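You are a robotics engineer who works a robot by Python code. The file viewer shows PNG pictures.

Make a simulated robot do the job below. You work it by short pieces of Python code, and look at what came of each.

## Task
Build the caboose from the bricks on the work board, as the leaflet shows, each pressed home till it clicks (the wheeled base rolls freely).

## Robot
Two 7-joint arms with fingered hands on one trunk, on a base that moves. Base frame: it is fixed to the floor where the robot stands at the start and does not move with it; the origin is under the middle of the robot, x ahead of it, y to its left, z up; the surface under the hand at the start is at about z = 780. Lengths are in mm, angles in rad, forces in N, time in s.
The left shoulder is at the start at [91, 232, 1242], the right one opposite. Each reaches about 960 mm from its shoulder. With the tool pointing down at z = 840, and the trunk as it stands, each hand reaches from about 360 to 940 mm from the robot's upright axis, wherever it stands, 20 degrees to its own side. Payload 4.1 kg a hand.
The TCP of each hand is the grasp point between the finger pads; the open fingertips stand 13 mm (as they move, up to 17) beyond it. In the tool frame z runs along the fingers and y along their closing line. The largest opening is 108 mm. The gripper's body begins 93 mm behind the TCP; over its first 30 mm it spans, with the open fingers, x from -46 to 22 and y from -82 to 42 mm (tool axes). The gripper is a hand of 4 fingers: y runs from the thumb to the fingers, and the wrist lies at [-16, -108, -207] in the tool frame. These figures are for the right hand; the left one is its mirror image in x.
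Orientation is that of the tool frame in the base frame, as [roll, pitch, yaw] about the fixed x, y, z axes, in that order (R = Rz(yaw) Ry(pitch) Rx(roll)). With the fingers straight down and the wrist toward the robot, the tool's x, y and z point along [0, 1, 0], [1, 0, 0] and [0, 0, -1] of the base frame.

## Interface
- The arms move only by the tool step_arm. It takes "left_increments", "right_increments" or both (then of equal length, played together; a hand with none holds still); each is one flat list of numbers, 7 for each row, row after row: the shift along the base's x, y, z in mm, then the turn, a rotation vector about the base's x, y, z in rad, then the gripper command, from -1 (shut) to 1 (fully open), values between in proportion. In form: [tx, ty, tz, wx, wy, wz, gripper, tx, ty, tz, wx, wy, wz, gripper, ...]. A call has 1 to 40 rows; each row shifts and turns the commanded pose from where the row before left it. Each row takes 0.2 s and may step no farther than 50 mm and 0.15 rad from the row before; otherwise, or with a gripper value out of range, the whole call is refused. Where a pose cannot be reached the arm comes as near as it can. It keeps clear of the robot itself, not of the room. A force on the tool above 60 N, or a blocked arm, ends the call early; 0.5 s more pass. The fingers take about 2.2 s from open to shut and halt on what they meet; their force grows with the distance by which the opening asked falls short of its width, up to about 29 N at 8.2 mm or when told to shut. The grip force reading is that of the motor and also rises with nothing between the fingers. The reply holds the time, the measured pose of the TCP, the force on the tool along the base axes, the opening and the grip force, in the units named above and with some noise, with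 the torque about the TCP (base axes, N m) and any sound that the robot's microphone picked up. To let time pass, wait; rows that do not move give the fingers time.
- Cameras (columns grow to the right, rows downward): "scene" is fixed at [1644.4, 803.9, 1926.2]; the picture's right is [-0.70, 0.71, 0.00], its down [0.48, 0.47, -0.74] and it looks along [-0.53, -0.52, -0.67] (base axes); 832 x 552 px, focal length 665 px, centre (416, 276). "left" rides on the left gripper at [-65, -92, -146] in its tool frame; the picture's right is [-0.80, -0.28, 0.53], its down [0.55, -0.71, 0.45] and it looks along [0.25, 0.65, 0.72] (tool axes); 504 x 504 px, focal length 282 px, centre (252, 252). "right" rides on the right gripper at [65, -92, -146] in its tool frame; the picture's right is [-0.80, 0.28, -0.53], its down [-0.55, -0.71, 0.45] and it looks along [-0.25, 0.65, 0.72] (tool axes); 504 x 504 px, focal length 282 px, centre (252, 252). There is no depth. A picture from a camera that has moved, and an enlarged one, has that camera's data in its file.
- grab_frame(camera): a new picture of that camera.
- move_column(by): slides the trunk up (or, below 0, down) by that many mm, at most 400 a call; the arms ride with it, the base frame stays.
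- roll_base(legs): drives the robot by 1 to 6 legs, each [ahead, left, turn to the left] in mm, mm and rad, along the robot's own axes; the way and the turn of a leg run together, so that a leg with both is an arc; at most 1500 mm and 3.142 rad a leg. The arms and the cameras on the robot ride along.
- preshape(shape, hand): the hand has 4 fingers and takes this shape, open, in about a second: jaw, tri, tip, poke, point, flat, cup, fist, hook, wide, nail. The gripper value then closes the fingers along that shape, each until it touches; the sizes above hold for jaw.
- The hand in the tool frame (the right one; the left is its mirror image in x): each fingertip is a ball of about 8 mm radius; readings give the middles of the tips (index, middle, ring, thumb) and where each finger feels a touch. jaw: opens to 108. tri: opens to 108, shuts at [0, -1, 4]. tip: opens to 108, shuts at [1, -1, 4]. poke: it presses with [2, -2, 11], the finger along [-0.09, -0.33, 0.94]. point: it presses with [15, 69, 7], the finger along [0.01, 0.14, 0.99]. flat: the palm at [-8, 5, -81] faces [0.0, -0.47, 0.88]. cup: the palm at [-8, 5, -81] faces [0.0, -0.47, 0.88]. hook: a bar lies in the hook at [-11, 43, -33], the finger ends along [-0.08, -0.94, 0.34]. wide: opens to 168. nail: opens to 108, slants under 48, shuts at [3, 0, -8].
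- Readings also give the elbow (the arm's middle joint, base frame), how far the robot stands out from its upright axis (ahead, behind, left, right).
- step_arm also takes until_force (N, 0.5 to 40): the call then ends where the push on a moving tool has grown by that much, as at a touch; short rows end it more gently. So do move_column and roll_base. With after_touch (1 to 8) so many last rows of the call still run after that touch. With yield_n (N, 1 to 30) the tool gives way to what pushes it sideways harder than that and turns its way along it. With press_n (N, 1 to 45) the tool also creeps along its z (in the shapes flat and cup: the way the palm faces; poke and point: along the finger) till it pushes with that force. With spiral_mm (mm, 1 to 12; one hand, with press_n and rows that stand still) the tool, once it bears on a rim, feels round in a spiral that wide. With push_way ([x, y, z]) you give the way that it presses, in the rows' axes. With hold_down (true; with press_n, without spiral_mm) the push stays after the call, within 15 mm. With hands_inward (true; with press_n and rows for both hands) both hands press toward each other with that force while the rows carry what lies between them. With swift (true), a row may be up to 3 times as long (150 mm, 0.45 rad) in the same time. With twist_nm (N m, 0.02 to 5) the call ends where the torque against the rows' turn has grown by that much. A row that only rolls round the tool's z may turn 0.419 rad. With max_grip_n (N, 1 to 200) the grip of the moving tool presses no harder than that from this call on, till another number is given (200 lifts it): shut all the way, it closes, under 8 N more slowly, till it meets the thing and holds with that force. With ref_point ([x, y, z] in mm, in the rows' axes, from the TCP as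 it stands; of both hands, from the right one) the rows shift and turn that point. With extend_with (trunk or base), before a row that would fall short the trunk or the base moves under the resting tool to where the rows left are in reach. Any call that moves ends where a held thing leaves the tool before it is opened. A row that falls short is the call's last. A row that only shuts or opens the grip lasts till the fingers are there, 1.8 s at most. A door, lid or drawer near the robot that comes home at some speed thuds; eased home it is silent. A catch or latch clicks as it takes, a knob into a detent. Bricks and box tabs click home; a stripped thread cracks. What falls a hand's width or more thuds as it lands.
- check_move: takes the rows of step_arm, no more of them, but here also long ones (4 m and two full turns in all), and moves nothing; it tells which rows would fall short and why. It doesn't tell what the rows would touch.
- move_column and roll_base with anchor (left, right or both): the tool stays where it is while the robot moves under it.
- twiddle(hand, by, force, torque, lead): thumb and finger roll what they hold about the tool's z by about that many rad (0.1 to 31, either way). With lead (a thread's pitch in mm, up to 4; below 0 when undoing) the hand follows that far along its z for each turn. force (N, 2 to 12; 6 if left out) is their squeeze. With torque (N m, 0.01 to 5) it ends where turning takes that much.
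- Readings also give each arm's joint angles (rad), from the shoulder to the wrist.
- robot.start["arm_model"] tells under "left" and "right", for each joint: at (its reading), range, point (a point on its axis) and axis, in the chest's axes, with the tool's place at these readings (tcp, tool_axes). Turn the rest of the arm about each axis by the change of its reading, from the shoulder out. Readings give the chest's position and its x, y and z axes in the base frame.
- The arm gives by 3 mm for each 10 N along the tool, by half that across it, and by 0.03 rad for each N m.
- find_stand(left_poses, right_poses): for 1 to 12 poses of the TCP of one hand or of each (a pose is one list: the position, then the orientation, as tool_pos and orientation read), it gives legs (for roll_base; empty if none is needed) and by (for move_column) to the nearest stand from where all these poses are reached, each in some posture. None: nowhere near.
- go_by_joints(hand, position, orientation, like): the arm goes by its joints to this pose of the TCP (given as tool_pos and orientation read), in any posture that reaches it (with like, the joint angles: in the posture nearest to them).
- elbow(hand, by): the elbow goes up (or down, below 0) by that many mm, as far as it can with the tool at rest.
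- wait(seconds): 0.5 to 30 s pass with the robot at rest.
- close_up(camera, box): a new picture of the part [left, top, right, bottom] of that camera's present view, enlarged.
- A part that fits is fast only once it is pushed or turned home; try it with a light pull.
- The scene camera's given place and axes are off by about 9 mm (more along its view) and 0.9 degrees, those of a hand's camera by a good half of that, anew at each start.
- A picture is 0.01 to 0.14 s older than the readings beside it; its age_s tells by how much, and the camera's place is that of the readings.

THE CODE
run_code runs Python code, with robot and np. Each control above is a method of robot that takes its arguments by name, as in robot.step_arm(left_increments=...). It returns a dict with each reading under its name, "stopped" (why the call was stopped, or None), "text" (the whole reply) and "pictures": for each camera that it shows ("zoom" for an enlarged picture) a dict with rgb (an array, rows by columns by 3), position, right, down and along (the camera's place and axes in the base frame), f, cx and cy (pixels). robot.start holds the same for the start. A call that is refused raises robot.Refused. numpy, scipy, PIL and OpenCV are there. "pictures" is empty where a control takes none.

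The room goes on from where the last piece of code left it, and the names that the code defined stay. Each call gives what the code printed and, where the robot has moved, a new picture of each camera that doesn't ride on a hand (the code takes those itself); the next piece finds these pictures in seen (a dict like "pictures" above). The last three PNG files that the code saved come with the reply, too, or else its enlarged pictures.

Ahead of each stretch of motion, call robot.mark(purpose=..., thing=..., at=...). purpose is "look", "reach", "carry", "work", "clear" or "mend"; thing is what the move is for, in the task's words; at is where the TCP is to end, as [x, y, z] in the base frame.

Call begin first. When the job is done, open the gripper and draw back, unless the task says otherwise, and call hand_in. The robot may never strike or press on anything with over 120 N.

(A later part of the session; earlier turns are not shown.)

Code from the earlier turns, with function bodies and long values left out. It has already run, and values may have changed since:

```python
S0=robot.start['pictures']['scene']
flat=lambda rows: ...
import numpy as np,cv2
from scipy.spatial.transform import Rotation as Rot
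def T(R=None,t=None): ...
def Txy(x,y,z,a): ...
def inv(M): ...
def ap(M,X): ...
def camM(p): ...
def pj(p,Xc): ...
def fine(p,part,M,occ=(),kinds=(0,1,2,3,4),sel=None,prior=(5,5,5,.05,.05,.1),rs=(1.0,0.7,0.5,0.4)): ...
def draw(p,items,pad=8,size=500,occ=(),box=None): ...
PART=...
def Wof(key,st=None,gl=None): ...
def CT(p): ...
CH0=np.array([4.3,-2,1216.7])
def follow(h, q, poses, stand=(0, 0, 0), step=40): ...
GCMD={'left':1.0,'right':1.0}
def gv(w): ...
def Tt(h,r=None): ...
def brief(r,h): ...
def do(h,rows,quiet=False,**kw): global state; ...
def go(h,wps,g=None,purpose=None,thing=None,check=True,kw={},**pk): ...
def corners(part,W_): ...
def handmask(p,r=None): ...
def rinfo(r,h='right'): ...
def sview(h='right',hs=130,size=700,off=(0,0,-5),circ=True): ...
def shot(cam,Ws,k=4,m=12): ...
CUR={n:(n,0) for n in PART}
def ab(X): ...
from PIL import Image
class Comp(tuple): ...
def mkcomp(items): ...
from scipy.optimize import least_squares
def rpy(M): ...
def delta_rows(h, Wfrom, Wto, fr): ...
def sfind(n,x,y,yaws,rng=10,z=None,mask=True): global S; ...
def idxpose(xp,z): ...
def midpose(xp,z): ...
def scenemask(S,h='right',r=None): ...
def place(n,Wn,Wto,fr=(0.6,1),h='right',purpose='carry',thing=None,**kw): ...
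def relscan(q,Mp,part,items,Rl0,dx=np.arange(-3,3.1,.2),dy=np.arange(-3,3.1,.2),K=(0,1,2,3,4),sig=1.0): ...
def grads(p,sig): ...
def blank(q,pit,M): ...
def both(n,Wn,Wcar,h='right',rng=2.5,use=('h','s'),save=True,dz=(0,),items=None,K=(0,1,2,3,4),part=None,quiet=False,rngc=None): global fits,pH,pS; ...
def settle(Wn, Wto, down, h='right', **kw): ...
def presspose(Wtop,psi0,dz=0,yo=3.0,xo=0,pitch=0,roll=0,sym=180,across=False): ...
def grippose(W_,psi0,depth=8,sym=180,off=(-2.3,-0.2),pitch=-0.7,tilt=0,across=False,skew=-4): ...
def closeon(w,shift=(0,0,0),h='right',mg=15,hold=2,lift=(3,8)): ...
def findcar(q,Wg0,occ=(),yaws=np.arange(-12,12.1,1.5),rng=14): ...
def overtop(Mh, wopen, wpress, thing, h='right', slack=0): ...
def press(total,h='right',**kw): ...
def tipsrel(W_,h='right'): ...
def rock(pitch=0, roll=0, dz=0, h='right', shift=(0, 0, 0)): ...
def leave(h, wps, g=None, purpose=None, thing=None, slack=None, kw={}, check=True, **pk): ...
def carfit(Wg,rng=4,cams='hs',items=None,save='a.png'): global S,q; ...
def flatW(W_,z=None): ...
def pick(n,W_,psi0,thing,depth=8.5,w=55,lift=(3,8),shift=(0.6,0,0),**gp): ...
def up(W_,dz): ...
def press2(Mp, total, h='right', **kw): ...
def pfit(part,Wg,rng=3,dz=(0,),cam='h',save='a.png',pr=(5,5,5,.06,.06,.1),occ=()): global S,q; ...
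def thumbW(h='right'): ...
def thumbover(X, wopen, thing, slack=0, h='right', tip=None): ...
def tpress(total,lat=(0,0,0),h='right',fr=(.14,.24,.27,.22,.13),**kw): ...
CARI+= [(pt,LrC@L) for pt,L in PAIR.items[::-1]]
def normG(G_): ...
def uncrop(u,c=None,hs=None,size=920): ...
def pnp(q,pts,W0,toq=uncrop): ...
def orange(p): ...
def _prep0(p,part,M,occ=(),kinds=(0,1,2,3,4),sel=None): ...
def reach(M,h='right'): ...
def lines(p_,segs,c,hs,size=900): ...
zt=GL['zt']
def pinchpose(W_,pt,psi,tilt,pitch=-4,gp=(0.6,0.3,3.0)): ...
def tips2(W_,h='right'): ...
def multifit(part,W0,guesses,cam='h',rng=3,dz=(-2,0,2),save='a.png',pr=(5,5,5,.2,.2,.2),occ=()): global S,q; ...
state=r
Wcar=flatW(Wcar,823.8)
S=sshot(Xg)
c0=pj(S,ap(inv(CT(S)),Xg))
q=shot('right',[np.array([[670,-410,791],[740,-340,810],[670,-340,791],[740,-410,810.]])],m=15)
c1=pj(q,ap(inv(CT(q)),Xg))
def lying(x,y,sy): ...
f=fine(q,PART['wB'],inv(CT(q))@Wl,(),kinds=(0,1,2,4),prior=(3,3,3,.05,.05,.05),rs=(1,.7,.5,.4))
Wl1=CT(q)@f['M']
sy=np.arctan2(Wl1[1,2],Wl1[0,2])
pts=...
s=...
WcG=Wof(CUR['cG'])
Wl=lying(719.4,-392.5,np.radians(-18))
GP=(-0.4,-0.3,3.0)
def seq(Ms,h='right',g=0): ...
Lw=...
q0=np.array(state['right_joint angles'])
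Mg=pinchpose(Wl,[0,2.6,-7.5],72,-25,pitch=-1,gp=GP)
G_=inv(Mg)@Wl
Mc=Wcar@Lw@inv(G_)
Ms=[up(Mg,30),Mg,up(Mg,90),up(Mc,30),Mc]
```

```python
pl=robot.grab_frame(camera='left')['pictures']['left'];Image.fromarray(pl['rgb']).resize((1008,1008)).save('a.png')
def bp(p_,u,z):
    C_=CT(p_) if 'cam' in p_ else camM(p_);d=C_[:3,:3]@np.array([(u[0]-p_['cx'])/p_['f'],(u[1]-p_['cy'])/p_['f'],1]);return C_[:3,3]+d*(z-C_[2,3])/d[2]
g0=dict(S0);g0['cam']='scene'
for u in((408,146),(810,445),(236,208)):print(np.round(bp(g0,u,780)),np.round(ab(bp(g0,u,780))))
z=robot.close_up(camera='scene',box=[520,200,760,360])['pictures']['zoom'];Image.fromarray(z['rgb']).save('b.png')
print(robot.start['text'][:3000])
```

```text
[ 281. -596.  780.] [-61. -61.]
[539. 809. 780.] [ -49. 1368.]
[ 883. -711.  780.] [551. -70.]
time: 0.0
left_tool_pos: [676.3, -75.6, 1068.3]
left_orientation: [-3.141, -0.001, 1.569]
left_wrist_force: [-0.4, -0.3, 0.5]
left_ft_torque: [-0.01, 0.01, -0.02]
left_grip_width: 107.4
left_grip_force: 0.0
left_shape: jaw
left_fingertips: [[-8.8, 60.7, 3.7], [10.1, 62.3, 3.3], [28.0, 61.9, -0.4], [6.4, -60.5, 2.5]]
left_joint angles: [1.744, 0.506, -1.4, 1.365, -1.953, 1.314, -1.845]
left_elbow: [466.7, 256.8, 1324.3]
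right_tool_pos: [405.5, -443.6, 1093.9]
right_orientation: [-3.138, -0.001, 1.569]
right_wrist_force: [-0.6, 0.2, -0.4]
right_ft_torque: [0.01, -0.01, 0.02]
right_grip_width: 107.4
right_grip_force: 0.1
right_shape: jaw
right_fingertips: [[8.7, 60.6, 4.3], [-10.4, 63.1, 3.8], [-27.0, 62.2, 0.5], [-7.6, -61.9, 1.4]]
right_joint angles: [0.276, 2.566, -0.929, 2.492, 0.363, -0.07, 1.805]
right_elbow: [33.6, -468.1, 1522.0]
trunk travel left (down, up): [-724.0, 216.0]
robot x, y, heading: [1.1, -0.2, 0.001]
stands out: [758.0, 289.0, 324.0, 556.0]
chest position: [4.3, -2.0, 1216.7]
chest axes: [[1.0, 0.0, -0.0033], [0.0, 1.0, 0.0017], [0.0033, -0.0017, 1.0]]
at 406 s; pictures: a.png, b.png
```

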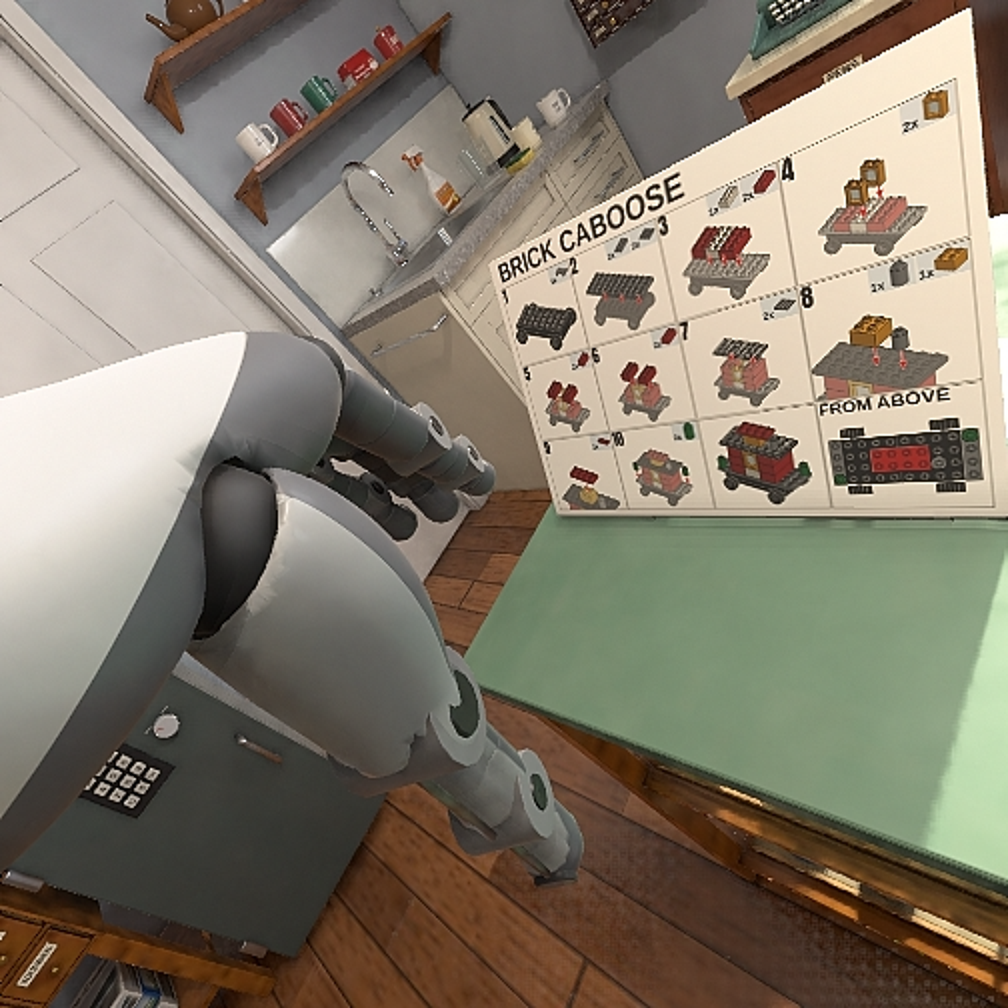

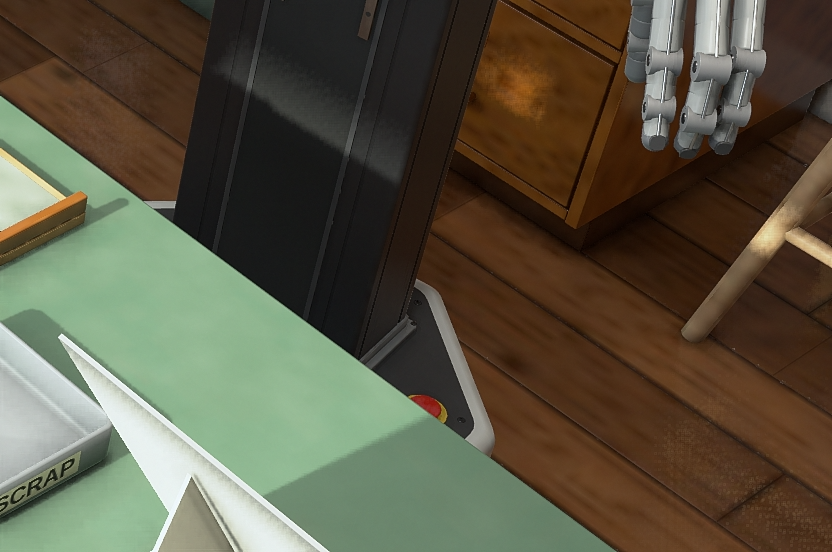

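```python
for z_ in(150,200,250,300,350):
    print(z_,[np.round(bp(g0,u,z_)[:2]).tolist() for u in((662.5,327),(644,281.5),(562,258.3),(570,258.3),(643,318))])
print([k for k in robot.start if k not in state])
Ms=[up(Mg,30),Mg,up(Mg,90),up(Mc,30),Mc]
for st in((0,0,15),(0,0,25),(0,-80,10),(20,-80,10),(0,-100,20),(25,-120,0),(0,-160,0)):
    for dz in(0,-60):
        out,qq=follow('right',q0,[(M[:3,3],M[:3,:3],dz) for M in Ms],stand=st);print(st,dz,[(a,float(b)) for a,b in out],np.round(qq,2))
```

```text
150 [[-208.0, 232.0], [-384.0, 53.0], [-275.0, -264.0], [-299.0, -240.0], [-200.0, 157.0]]
200 [[-156.0, 248.0], [-327.0, 74.0], [-222.0, -234.0], [-244.0, -211.0], [-148.0, 175.0]]
250 [[-104.0, 264.0], [-270.0, 95.0], [-168.0, -204.0], [-189.0, -182.0], [-96.0, 192.0]]
300 [[-52.0, 280.0], [-213.0, 116.0], [-114.0, -175.0], [-135.0, -153.0], [-44.0, 210.0]]
350 [[0.0, 296.0], [-156.0, 137.0], [-60.0, -145.0], [-80.0, -124.0], [8.0, 228.0]]
['arm_model']
(0, 0, 15) 0 [(14, 0.19), (24, 0.19), (14, 0.19), (0, 0.36), (0, 0.42)] [-0.34  0.86 -0.06  2.09  0.24 -0.39 -0.71]
(0, 0, 15) -60 [(0, 0.17), (3, 0.2), (0, 0.2), (0, 0.31), (0, 0.36)] [-0.37  1.08 -0.07  2.16  0.06 -0.4  -0.33]
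(0, 0, 25) 0 [(0, 0.21), (5, 0.24), (0, 0.25), (0, 0.31), (0, 0.37)] [-0.59  0.76  0.18  2.14  0.31 -0.35 -0.79]
(0, 0, 25) -60 [(0, 0.2), (0, 0.24), (0, 0.25), (0, 0.21), (0, 0.26)] [-0.62  0.84  0.28  2.26  0.39 -0.46 -0.76]
(0, -80, 10) 0 [(0, 0.3), (1, 0.33), (0, 0.32), (0, 0.35), (0, 0.42)] [-0.09  0.83 -0.37  2.09 -0.08 -0.54 -0.44]
(0, -80, 10) -60 [(0, 0.27), (0, 0.32), (0, 0.32), (0, 0.26), (0, 0.32)] [-0.02  1.04 -0.43  2.2  -0.09 -0.63 -0.21]
(20, -80, 10) 0 [(0, 0.31), (0, 0.36), (0, 0.37), (0, 0.31), (0, 0.38)] [-0.14  0.85 -0.38  2.13 -0.13 -0.54 -0.4 ]
(20, -80, 10) -60 [(0, 0.29), (0, 0.35), (0, 0.36), (0, 0.21), (0, 0.27)] [-0.08  1.05 -0.42  2.24 -0.13 -0.64 -0.2 ]
(0, -100, 20) 0 [(0, 0.33), (0, 0.38), (0, 0.39), (0, 0.28), (0, 0.35)] [-0.33  0.81 -0.19  2.16 -0.16 -0.54 -0.38]
(0, -100, 20) -60 [(0, 0.31), (0, 0.36), (0, 0.38), (0, 0.18), (0, 0.24)] [-0.31  1.02 -0.19  2.27 -0.16 -0.64 -0.18]
(25, -120, 0) 0 [(0, 0.35), (0, 0.39), (0, 0.38), (0, 0.37), (0, 0.44)] [ 0.16  0.76 -0.69  2.07 -0.18 -0.65 -0.36]
(25, -120, 0) -60 [(0, 0.32), (0, 0.37), (0, 0.37), (0, 0.26), (0, 0.32)] [ 0.3   0.92 -0.77  2.19 -0.14 -0.77 -0.21]
(0, -160, 0) 0 [(3, 0.33), (14, 0.23), (3, 0.38), (0, 0.44), (0, 0.51)] [ 0.27  0.7  -0.77  2.   -0.22 -0.7  -0.31]
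(0, -160, 0) -60 [(0, 0.34), (0, 0.38), (0, 0.36), (0, 0.33), (0, 0.39)] [ 0.41  0.84 -0.85  2.13 -0.15 -0.83 -0.19]
at 406 s; pictures: none, as the robot has not moved
```

```python
robot.mark(purpose='mend',thing='second window, fallen on the board',at=[float(v) for v in Tt('right')[:3,3]])
r=robot.roll_base(legs=[[0,-70,0.26]],anchor='right');state=r;brief(r,'right');print(r['robot x, y, heading'],r['chest position'],r['left_tool_pos'],r['right_joint angles'])
W_=carfit(Wcar,rng=5)
print(seq(Ms))
```

```text
t=408.1 right pos [ 665.2 -331.6  933.9] ori [-2.992, 0.455, 1.447] F [0.2, 0.2, 0.3] Tq [0.02, 0.0, 0.02] w 105.6 gf 0.1 | stop: None []
[5.0, -70.5, 0.256] [11.8, -69.2, 1216.4] [304.2, 465.8, 1068.9] [0.489, 0.251, 0.012, 1.874, -0.37, -2.016, 0.098]
h 2274 0.85 [ 626.2 -343.   823.3] [  -0.08   -0.05 -109.86]
s 2333 0.58 [ 626.5 -345.3  822. ] [  -0.02   -0.15 -109.76]
every row is in reach
at 408 s; pictures: scene, a.png
```

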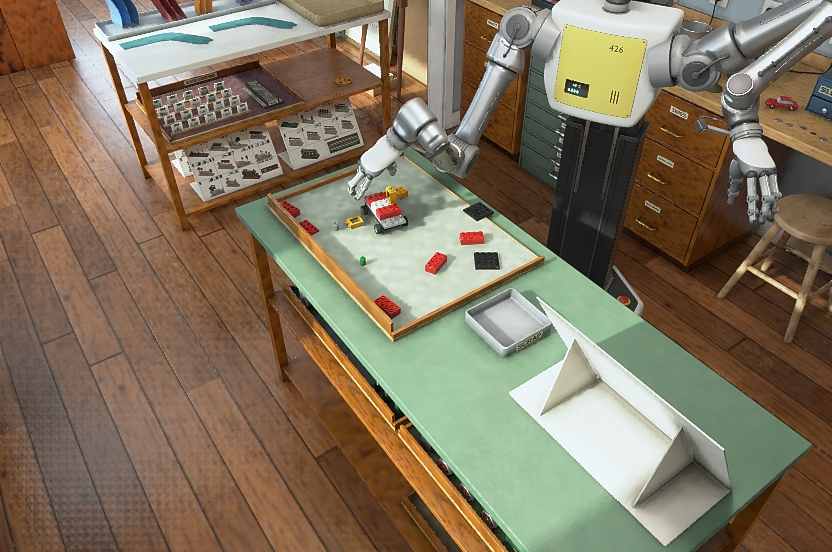

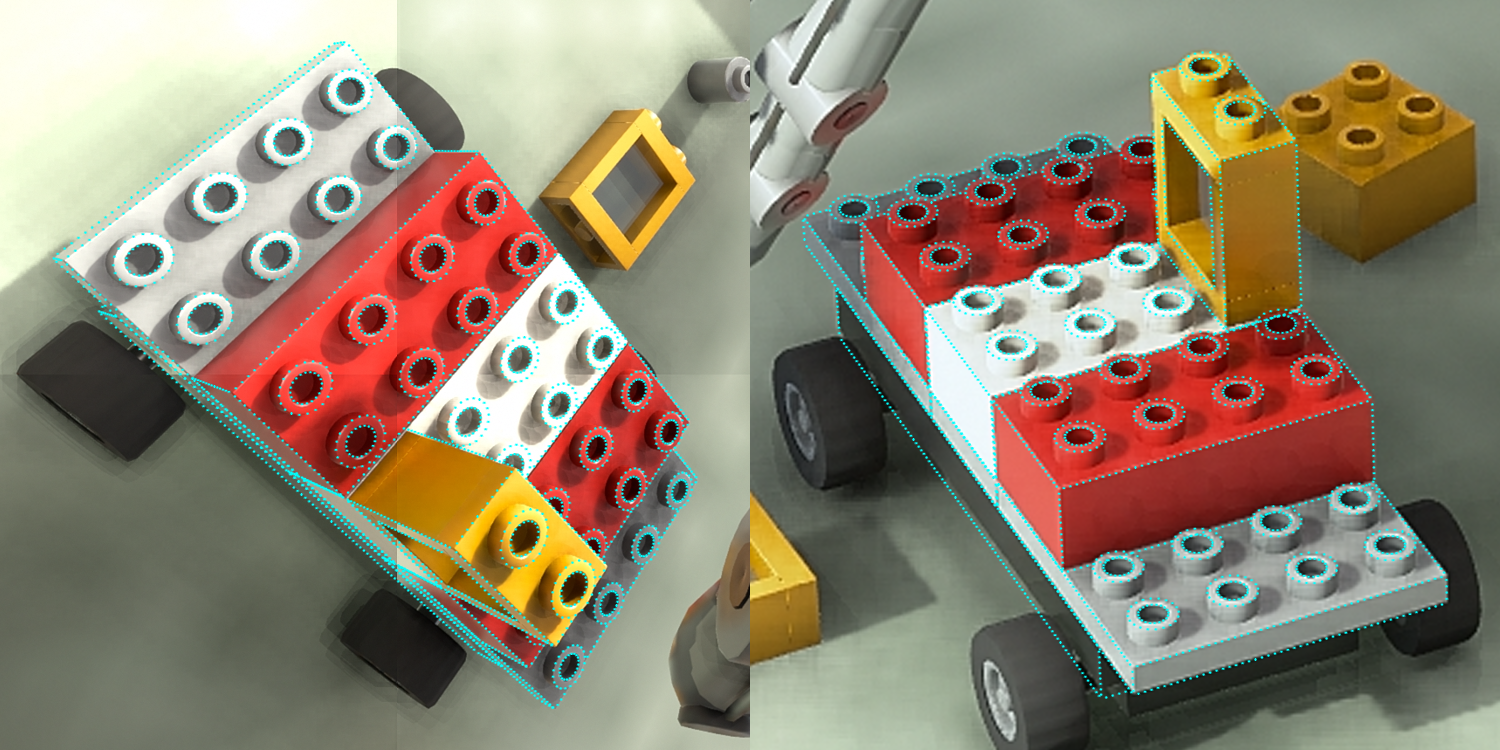

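```python
Wcar=Txy(626.4,-344.2,823.7,np.radians(-109.8))
Mh=up(Mg,28)
robot.mark(purpose='mend',thing='second window, fallen on the board',at=[float(v) for v in Mh[:3,3]])
r=robot.preshape(shape='tip',hand='right');state=r;GCMD['right']=1.0
r=go('right',[[Mh[0,3]-2,Mh[1,3]+3,915],Mh],gv(46),None,None,rad=40,gspan=(0,0.6),rspan=(0,0.9));rinfo(r);print(r['right_joint angles'])
q=shot('right',[corners(PART['wB'],Wl)],m=30);handmask(q)
f=fine(q,PART['wB'],inv(CT(q))@Wl,(),kinds=(0,1,2,4),prior=(3,3,3,.05,.05,.05),rs=(2.5,2,1.5,1,.7,.5,.4));Wl1=CT(q)@f['M'];print(f['n'],f['inl'],np.round(Wl1[:3,3],1),np.round(Wl1[:3,2],3),tipsrel(Wl1))
draw(q,[(PART['wB'],f['M'])],pad=25,size=750).save('a.png');sview('right',230,off=(0,0,-10),size=900).save('b.png')
```

```text
t=413.4 right pos [ 714.9 -390.4  832.2] ori [3.126, -0.438, 2.834] F [0.6, 0.0, -0.1] Tq [0.01, 0.0, 0.03] w 45.4 gf 0.0 | stop: None []
   err [ 1.69 -0.18 -0.62] [-2.64  2.66 -0.02] rows 16
['right_fingertips: [[-0.5, 29.7, 4.0], [-9.3, -3.8, -51.0], [-27.5, -7.8, -60.1], [-3.3, -31.5, 3.5]]']
[0.681, 0.726, 0.145, 0.885, 1.304, -1.883, -0.993]
156 0.8525641025641025 [ 719.4 -390.4  797.1] [ 0.95 -0.31 -0.  ] [[28.1, 31.9, -5.6], [-33.1, 29.8, -2.7]]
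at 413 s; pictures: scene, a.png, b.png
```

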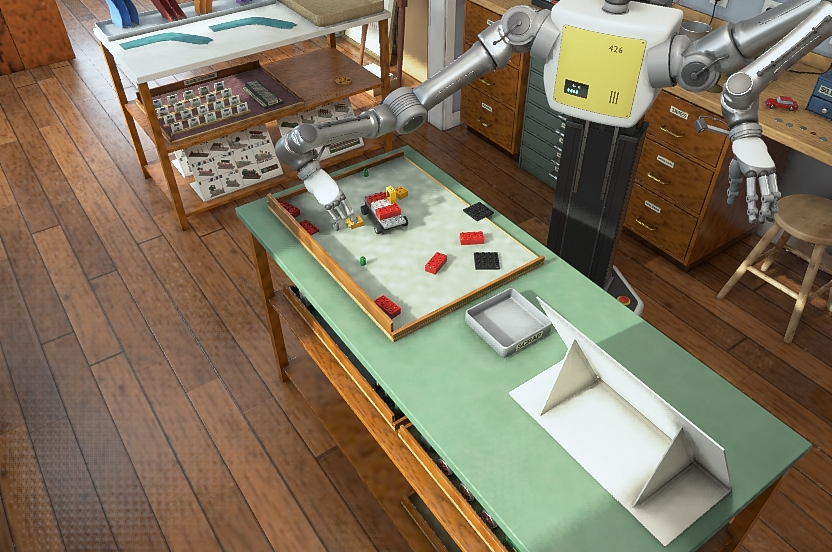

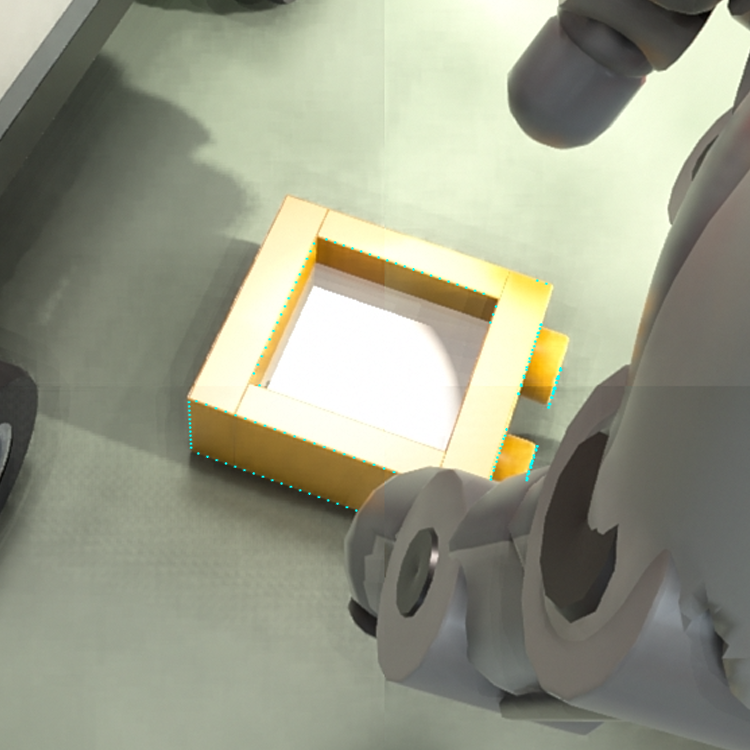

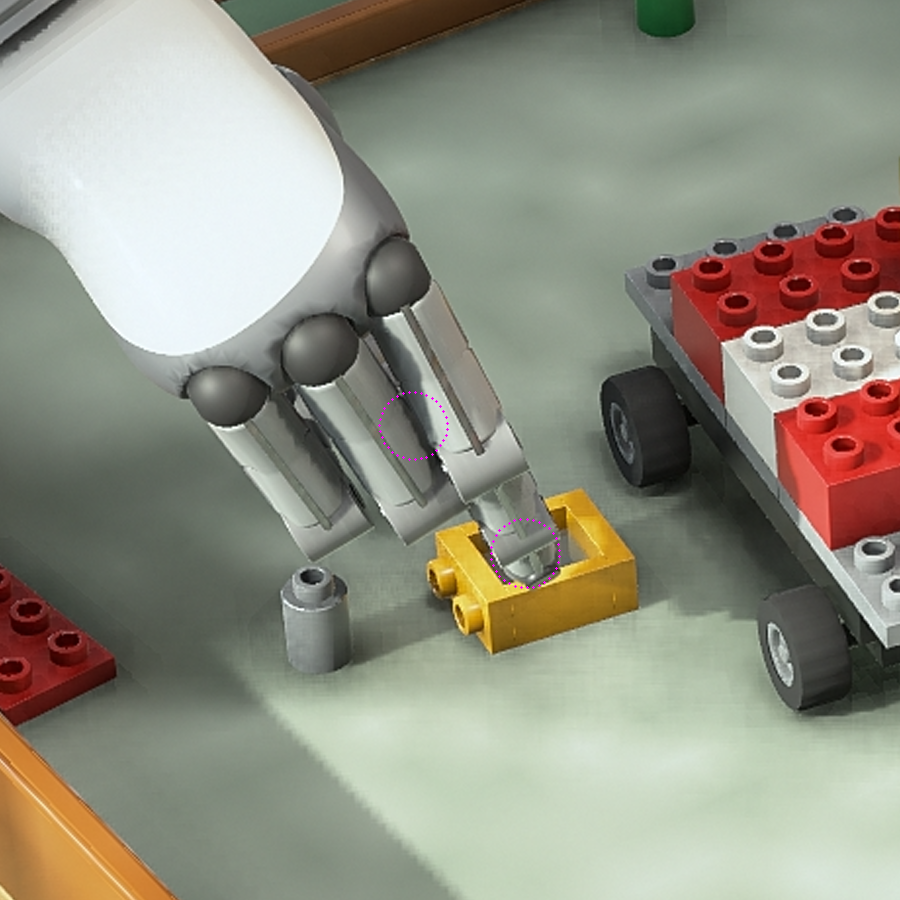

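```python
def lyfit(Wg,save='a.png'):
    global q
    q=shot('right',[corners(PART['wB'],Wg)],m=30);handmask(q);q['omask']=(q['mask']==0).astype(np.uint8)
    f=fine(q,PART['wB'],inv(CT(q))@Wg,(),kinds=(0,1,2,4),prior=(4,.3,4,.003,.08,.003),rs=(2.5,2,1.5,1,.7,.5,.4));W_=CT(q)@f['M'];print(f['n'],round(f['inl'],2),np.round(W_[:3,3],1),np.round(W_[:3,2],3),tipsrel(W_))
    draw(q,[(PART['wB'],f['M'])],pad=25,size=750).save(save);return W_
Wl1=lyfit(Wl);Wl=lying(Wl1[0,3],Wl1[1,3],np.arctan2(Wl1[1,2],Wl1[0,2]));Wl[2,3]=Wl1[2,3]
Mg=pinchpose(Wl,[0,3.4,-8],np.degrees(np.arctan2(Wl[1,0],Wl[0,0])),-20,pitch=-1,gp=(-0.8,-0.8,3.4))
r=go('right',[up(Mg,5)],None,'mend','second window, fallen on the board',nmin=4,kw=dict(until_force=2.5));rinfo(r)
Wl1=lyfit(Wl);sview('right',150,off=(-15,0,-10),size=900).save('b.png')
```

```text
183 0.7 [ 719.2 -391.1  799.1] [ 0.95 -0.31 -0.  ] [[29.0, 29.8, -5.6], [-32.1, 28.1, -2.8]]
t=414.8 right pos [ 712.3 -386.7  812.2] ori [3.123, -0.351, 2.835] F [-0.3, 0.6, -0.2] Tq [-0.01, -0.01, -0.02] w 45.4 gf 0.1 | stop: None []
   err [0.07 1.34 1.26] [0.62 1.89 2.47] rows 4
['right_fingertips: [[-0.5, 29.7, 4.0], [-9.3, -3.8, -51.0], [-27.5, -7.8, -60.1], [-3.3, -31.5, 3.5]]']
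221 0.83 [ 718.7 -392.5  798.8] [ 0.95 -0.31  0.  ] [[33.3, 10.0, -9.0], [-27.9, 8.4, -5.9]]
at 415 s; pictures: scene, a.png, b.png
```

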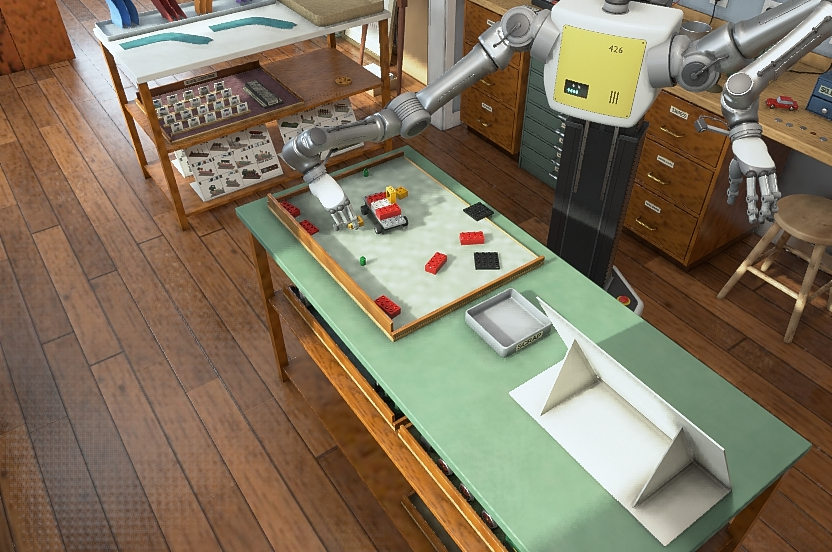

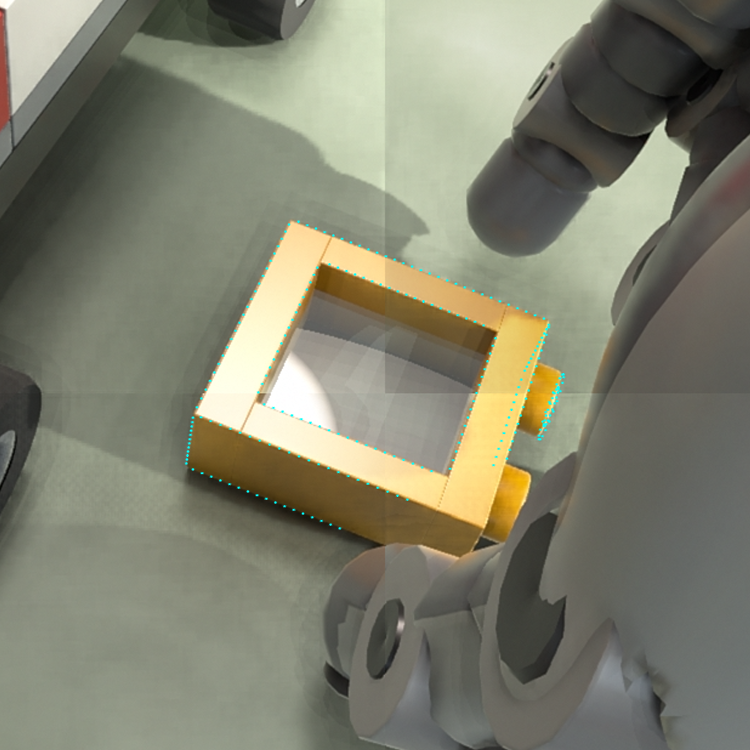

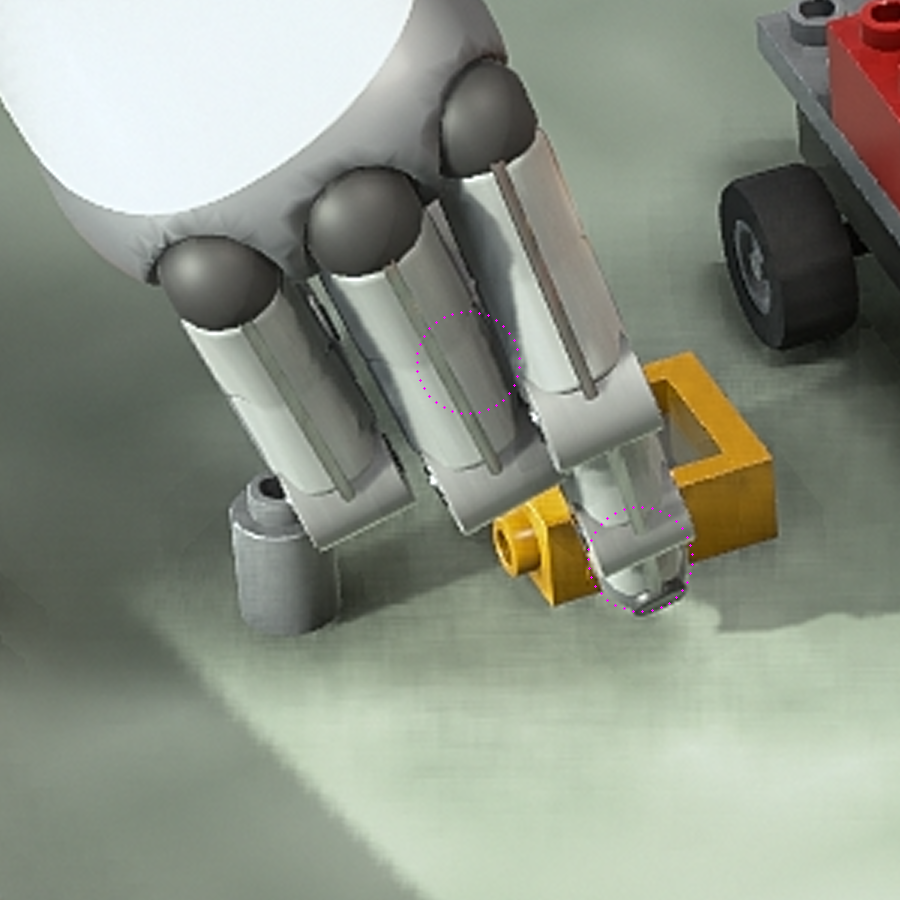

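```python
Wl=Wl1;d=Wl[:3,:3]@[-2.7,-6.0,0];g=GCMD['right']
r=do('right',[list(d*0.6)+[0,0,0,g],list(d*0.4)+[0,0,0,g]],until_force=2.5);rinfo(r);print(tipsrel(Wl))
if not r['stopped']:
    G_=inv(Tt('right'))@Wl
    r=closeon(22,mg=13,lift=(3,9))
    Wn=multifit(PART['wB'],Tt('right')@G_,[(a,0,c) for a in(-8,0,8) for c in(-4,0,4)],rng=3,dz=(-2,0,2));print(np.round(inv(G_)@inv(q['tool'])@Wn,2))
sview('right',150,off=(-15,0,-10),size=900,circ=False).save('b.png')
```

```text
t=415.5 right pos [ 710.3 -391.9  807.7] ori [3.124, -0.353, 2.835] F [-0.1, 0.1, 1.0] Tq [0.0, 0.03, -0.02] w 45.2 gf 0.1 | stop: None []
['right_fingertips: [[-0.5, 29.7, 4.0], [-9.3, -3.8, -51.0], [-27.5, -7.8, -60.1], [-3.3, -31.5, 3.5]]', 'right_touch: [-, -, -, [-9.1, -32.2, 12.2]]']
[[27.7, 5.5, -9.3], [-33.5, 3.9, -6.1]]
t=417.6 right pos [ 709.9 -389.8  818. ] ori [3.124, -0.352, 2.837] F [-0.4, 0.0, -0.2] Tq [0.02, 0.02, 0.0] w 27.7 gf 12.8 | stop: None []
['right_fingertips: [[0.2, 21.1, 4.2], [-8.7, -2.2, -63.6], [-27.7, -3.4, -70.6], [-1.0, -21.0, 3.7]]', 'right_touch: [[0.9, 17.4, 3.9], -, -, [-1.2, -14.9, 3.5]]']
[(0.74, (-8, 0, 0)), (0.74, (-8, 0, 4)), (0.73, (-8, 0, -4)), (0.72, (0, 0, -4))] n 205 [ 718.4 -393.6  810.7] [89.    1.07 70.85] tips [[21.8, 4.4, -11.3], [-20.2, 2.9, -9.1]]
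[[ 1.    0.02 -0.01 -1.93]
 [-0.02  1.    0.02  1.43]
 [ 0.02 -0.02  1.    0.38]
 [ 0.    0.    0.    1.  ]]
at 418 s; pictures: scene, a.png, b.png
```

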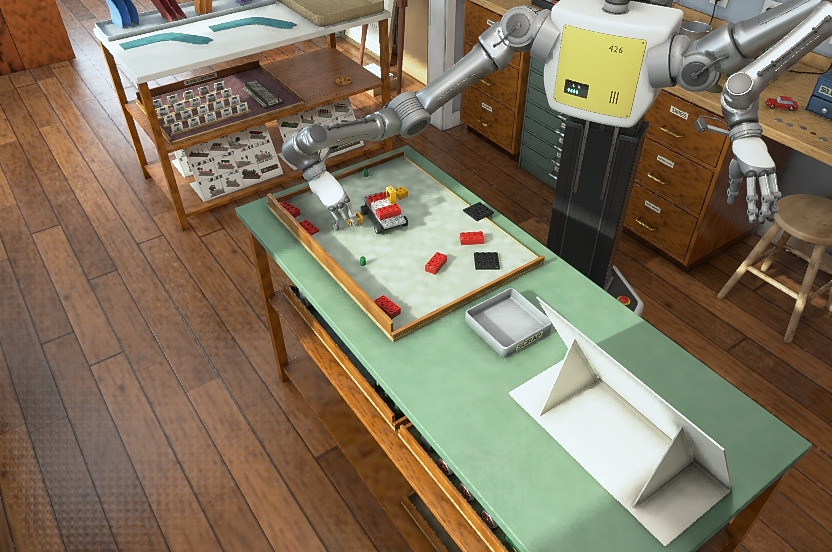

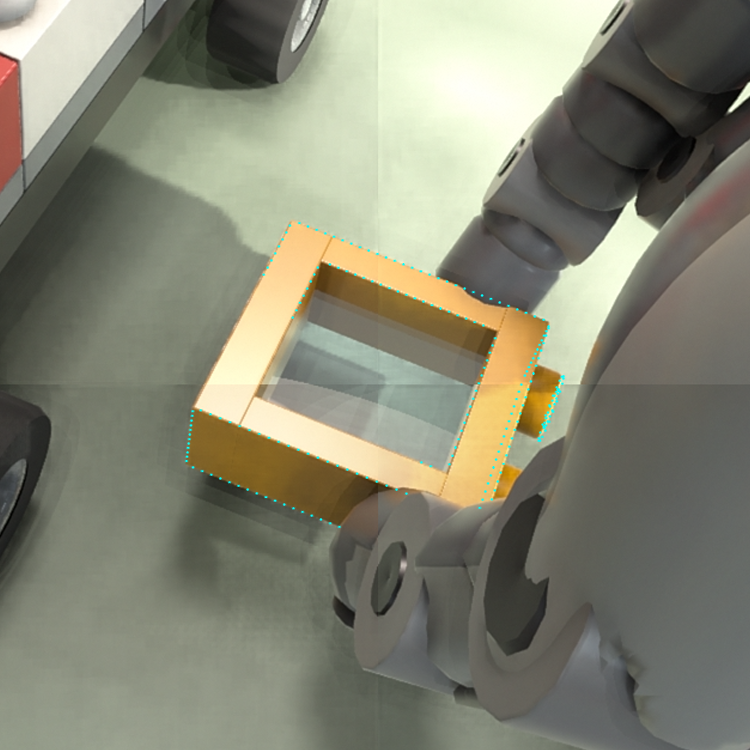

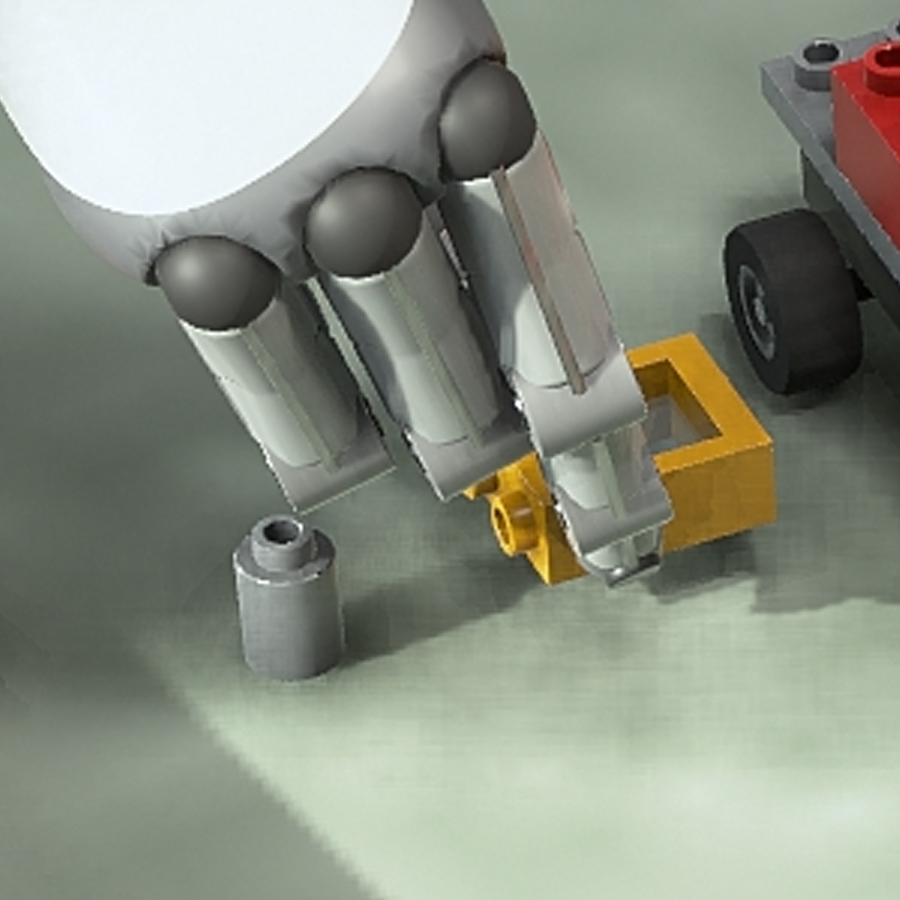

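```python
Gw=inv(q['tool'])@Wn;L=Txy(0,24,64,np.pi)
M1=Wcar@Txy(0,0,22,0)@L@inv(Gw);P0=Tt('right')[:3,3];print(M1[:3,3],rpy(M1))
r=go('right',[[P0[0]-8,P0[1]+5,915],[M1[0,3]+6,M1[1,3]-3,922],M1],None,'mend','second window, back onto the caboose',rad=30,rspan=(0.12,0.88));rinfo(r);print(r['right_joint angles'],r['right_elbow'])
Wn=multifit(PART['wB'],Tt('right')@Gw,[(a,0,c) for a in(-6,0,6) for c in(-3,3)],rng=3,dz=(-2,0,2))
Wn,Wcar,Rl,Cs=both('wB',Wn,Wcar,rngc=4,rng=4,dz=(-2,0,2));print('foot',np.round(ap(Rl,[0,0,-38.4]),2),tipsrel(Wn))
Image.fromarray(robot.grab_frame(camera='right')['pictures']['right']['rgb']).save('b.png')
```

```text
[ 641.72 -350.14  901.25] [-176.8    68.79  165.28]
t=422.5 right pos [ 642.6 -351.5  901.7] ori [-3.107, 1.2, 2.871] F [-0.2, 0.4, 0.1] Tq [0.0, 0.0, -0.01] w 28.7 gf 12.8 | stop: None []
   err [ 0.88 -1.36  0.45] [ 7.6  -1.4   6.15] rows 18
['right_fingertips: [[0.5, 21.2, 3.9], [-8.7, -2.2, -63.6], [-27.7, -3.4, -70.6], [-1.0, -21.0, 3.7]]', 'right_touch: [[1.3, 15.8, 3.8], -, -, [-0.7, -15.6, 2.1]]']
[-0.22, 0.377, 0.115, 2.281, 0.45, -0.784, -1.349] [117.1, -437.2, 861.6]
[(0.64, (0, 0, 3)), (0.63, (0, 0, -3)), (0.63, (-6, 0, -3)), (0.63, (-6, 0, 3))] n 235 [ 650.2 -353.3  907.9] [-0.82  0.18 71.99] tips [[20.6, 4.7, -8.3], [-21.5, 3.9, -6.4]]
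h part n 240 inl 0.69 d [ 0.  -0.1 -0.1] [0.7 0.2 0. ]
h car  n 1752 inl 0.76 d [-0.2  1.  -0.8] [ 0.1  0.2 -0.1]
s part n 271 inl 0.68 d [-6.9  3.8 -5. ] [ 2.3  1.3 -0.1]
s car  n 1757 inl 0.62 d [ 1.1  0.4 -1.7] [ 0.1 -0.2 -0. ]
part in car [ 1.   23.86 84.96] +- [0.32 0.31 0.17] rpy [   1.31    1.03 -178.22] cost 2.5 car [ 627.5 -344.3  823.6] -109.92
foot [ 1.71 23.   46.58] [[21.0, 3.8, -8.8], [-21.2, 2.9, -7.5]]
at 422 s; pictures: scene, a.png, b.png
```

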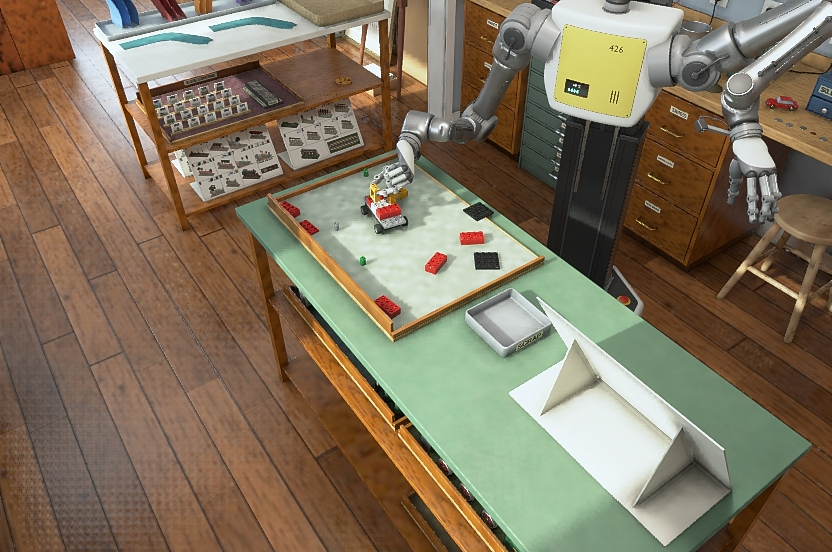

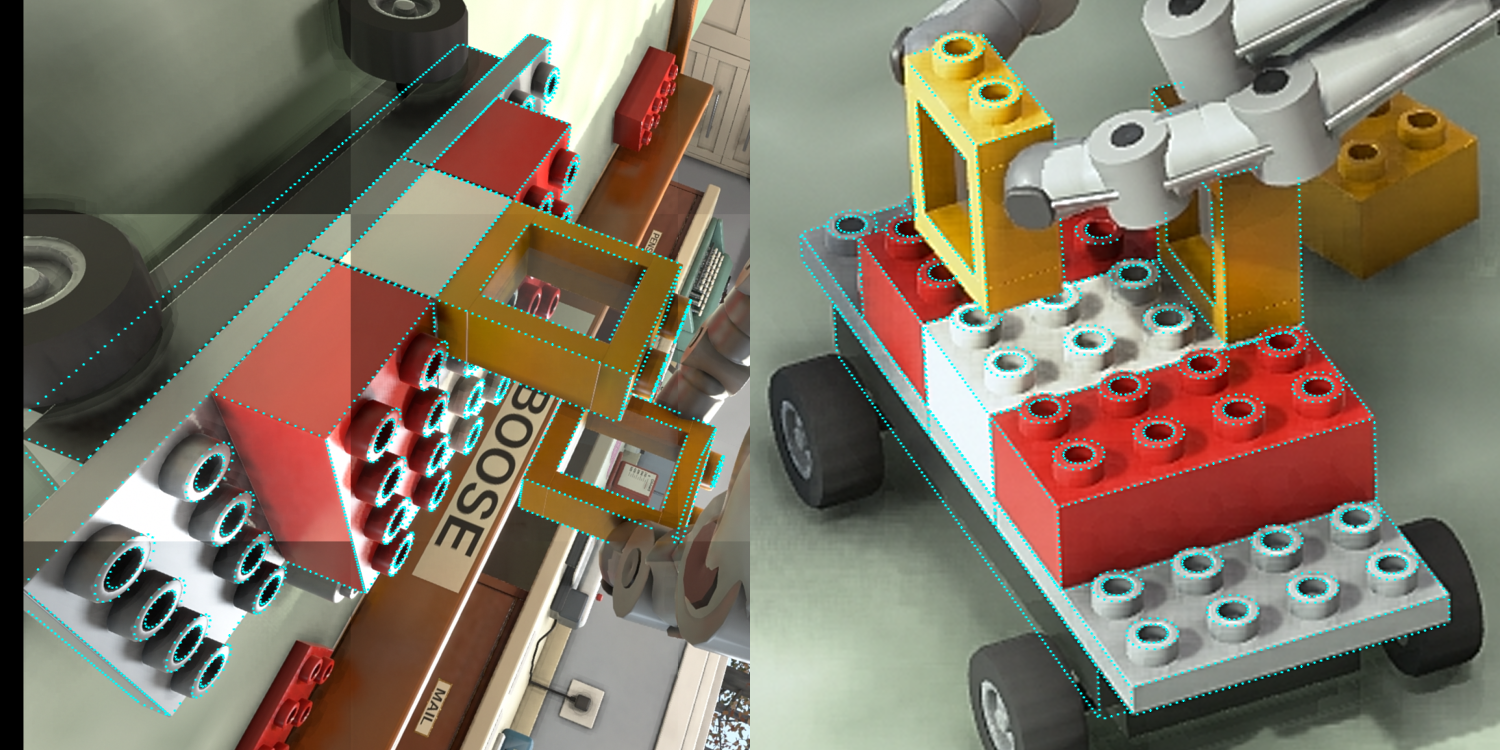

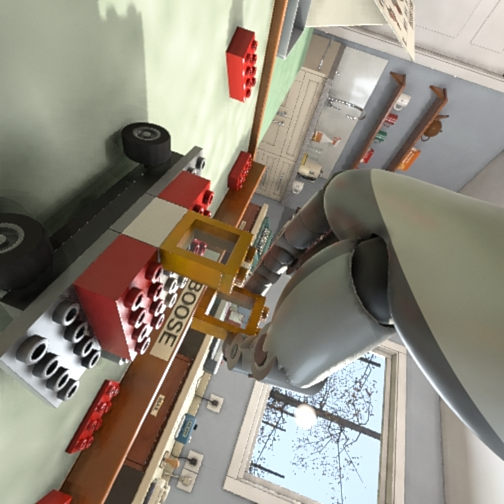

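```python
Wn=place('wB',Wn,Wcar@Txy(0,0,4.4+2,0)@L,fr=(0.4,0.75,0.92,1),until_force=3)
Wn,Wcar,Rl,Cs=both('wB',Wn,Wcar,rng=3.5,dz=(-2,0,2));print('foot',np.round(ap(Rl,[0,0,-38.4]),2),tipsrel(Wn))
```

```text
t=423.8 right pos [ 641.6 -350.4  887.3] ori [3.141, 1.223, 2.804] F [-0.3, 0.2, -0.7] Tq [0.01, -0.01, -0.02] w 28.7 gf 12.9 | stop: None []
['right_fingertips: [[0.5, 21.2, 3.9], [-8.7, -2.2, -63.6], [-27.7, -3.4, -70.6], [-1.0, -21.0, 3.7]]', 'right_touch: [[1.2, 15.9, 4.4], -, -, [-1.4, -16.8, 3.4]]']
h part n 208 inl 0.7 d [ 0.5 -0.4  2.2] [-0.8 -0.5  0.9]
h car  n 1689 inl 0.45 d [-3.3  2.3  0.8] [0.2 0.5 1.1]
s part n 277 inl 0.61 d [-2.4 -0.1 -2.5] [ 0.2  0.5 -0. ]
s car  n 1630 inl 0.6 d [ 1.5 -0.7 -1.8] [ 0.  -0.2  0.1]
part in car [ 0.69 23.65 71.28] +- [0.33 0.29 0.19] rpy [   0.07    0.77 -179.81] cost 16.1 car [ 628.3 -343.3  823.7] -109.78
foot [ 1.21 23.61 32.88] [[19.9, 5.4, -9.2], [-22.3, 4.8, -8.3]]
at 424 s; pictures: scene, a.png
```

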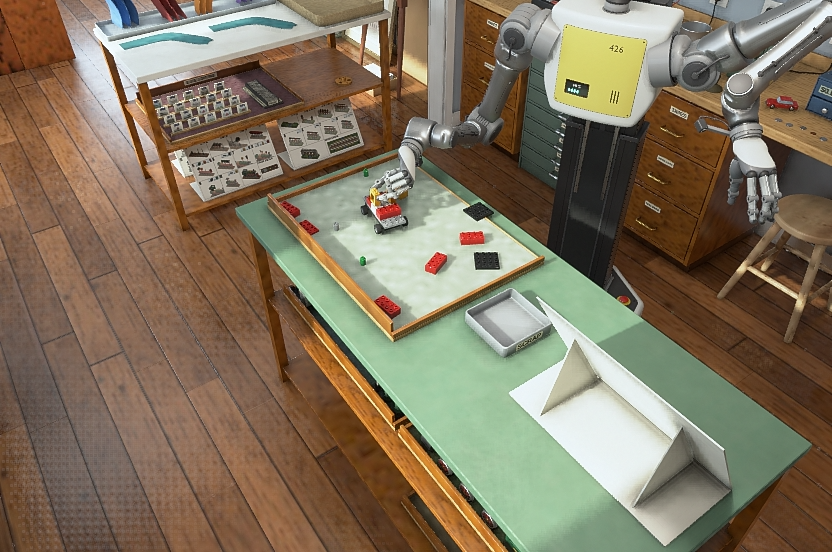

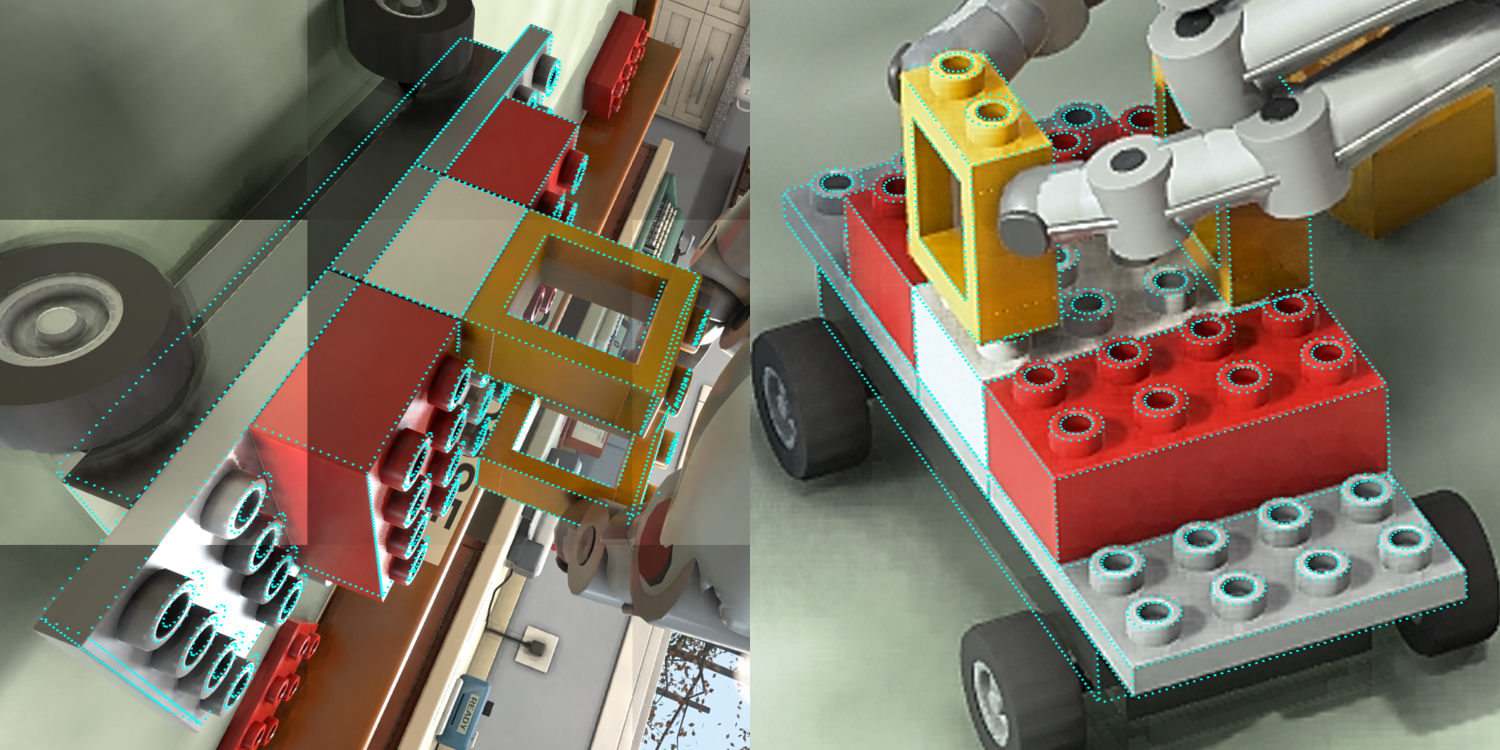

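```python
res=[]
for du,dv,dz_ in((0,0,0),(0,0,-1),(1,0,-1),(-1,0,-1),(0,1,-1),(0,-1,0),(0,0,1)):
    Wc0=Txy(627.5,-344.3,823.6,np.radians(-109.9))@Txy(du,dv,dz_,0)
    f=fine(blank(pH,[(PART['wB'],np.eye(4))],fits['h',0]['M']),mkcomp(CARI),inv(CT(pH))@Wc0,[(fits['h',0]['M'],PART['wB'])],kinds=(0,1,2,4),prior=(4,4,1.5,.01,.01,.06),rs=(1.5,1.2,1,.7,.5,.4))
    W_=CT(pH)@f['M'];res.append((f['inl'],W_));print(round(f['inl'],2),np.round(W_[:3,3],1),rpy(W_))
Wb=max(res,key=lambda a:a[0])[1]
Wn,Wcar,Rl,Cs=both('wB',Wn,flatW(Wb),rng=3.5,rngc=0.8,dz=(-2,0,2));print('foot',np.round(ap(Rl,[0,0,-38.4]),2),tipsrel(Wn))
```

```text
0.33 [ 627.6 -343.5  824.4] [   0.2     0.45 -109.8 ]
0.31 [ 628.  -343.7  822.5] [   0.72   -0.07 -109.29]
0.27 [ 627.3 -344.1  822.3] [   0.45   -0.49 -109.53]
0.33 [ 628.2 -343.5  822.6] [   0.39    0.03 -109.53]
0.32 [ 627.9 -343.7  822.5] [   0.42   -0.3  -109.28]
0.36 [ 628.  -343.5  824.2] [   0.87    0.66 -109.72]
0.78 [ 627.3 -343.8  825.5] [  -0.05    0.06 -109.86]
h part n 199 inl 0.6 d [ 1.5 -3.8 -1.7] [-1.3 -0.9 -0.8]
h car  n 1674 inl 0.78 d [-0. -0.  0.] [-0.1  0.1  0. ]
s part n 278 inl 0.57 d [-5.   2.2 -4.3] [ 0.2  0.1 -0.5]
s car  n 1623 inl 0.36 d [-0.4  0.6 -1.5] [ 0.4  0.6 -0. ]
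part in car [ 0.34 23.87 67.35] +- [0.72 1.39 0.27] rpy [  0.07   0.26 179.88] cost 1.6 car [ 627.2 -344.1  825.5] -109.88
foot [ 0.51 23.82 28.95] [[20.6, 4.9, -7.3], [-21.6, 4.1, -6.0]]
at 424 s; pictures: a.png
```

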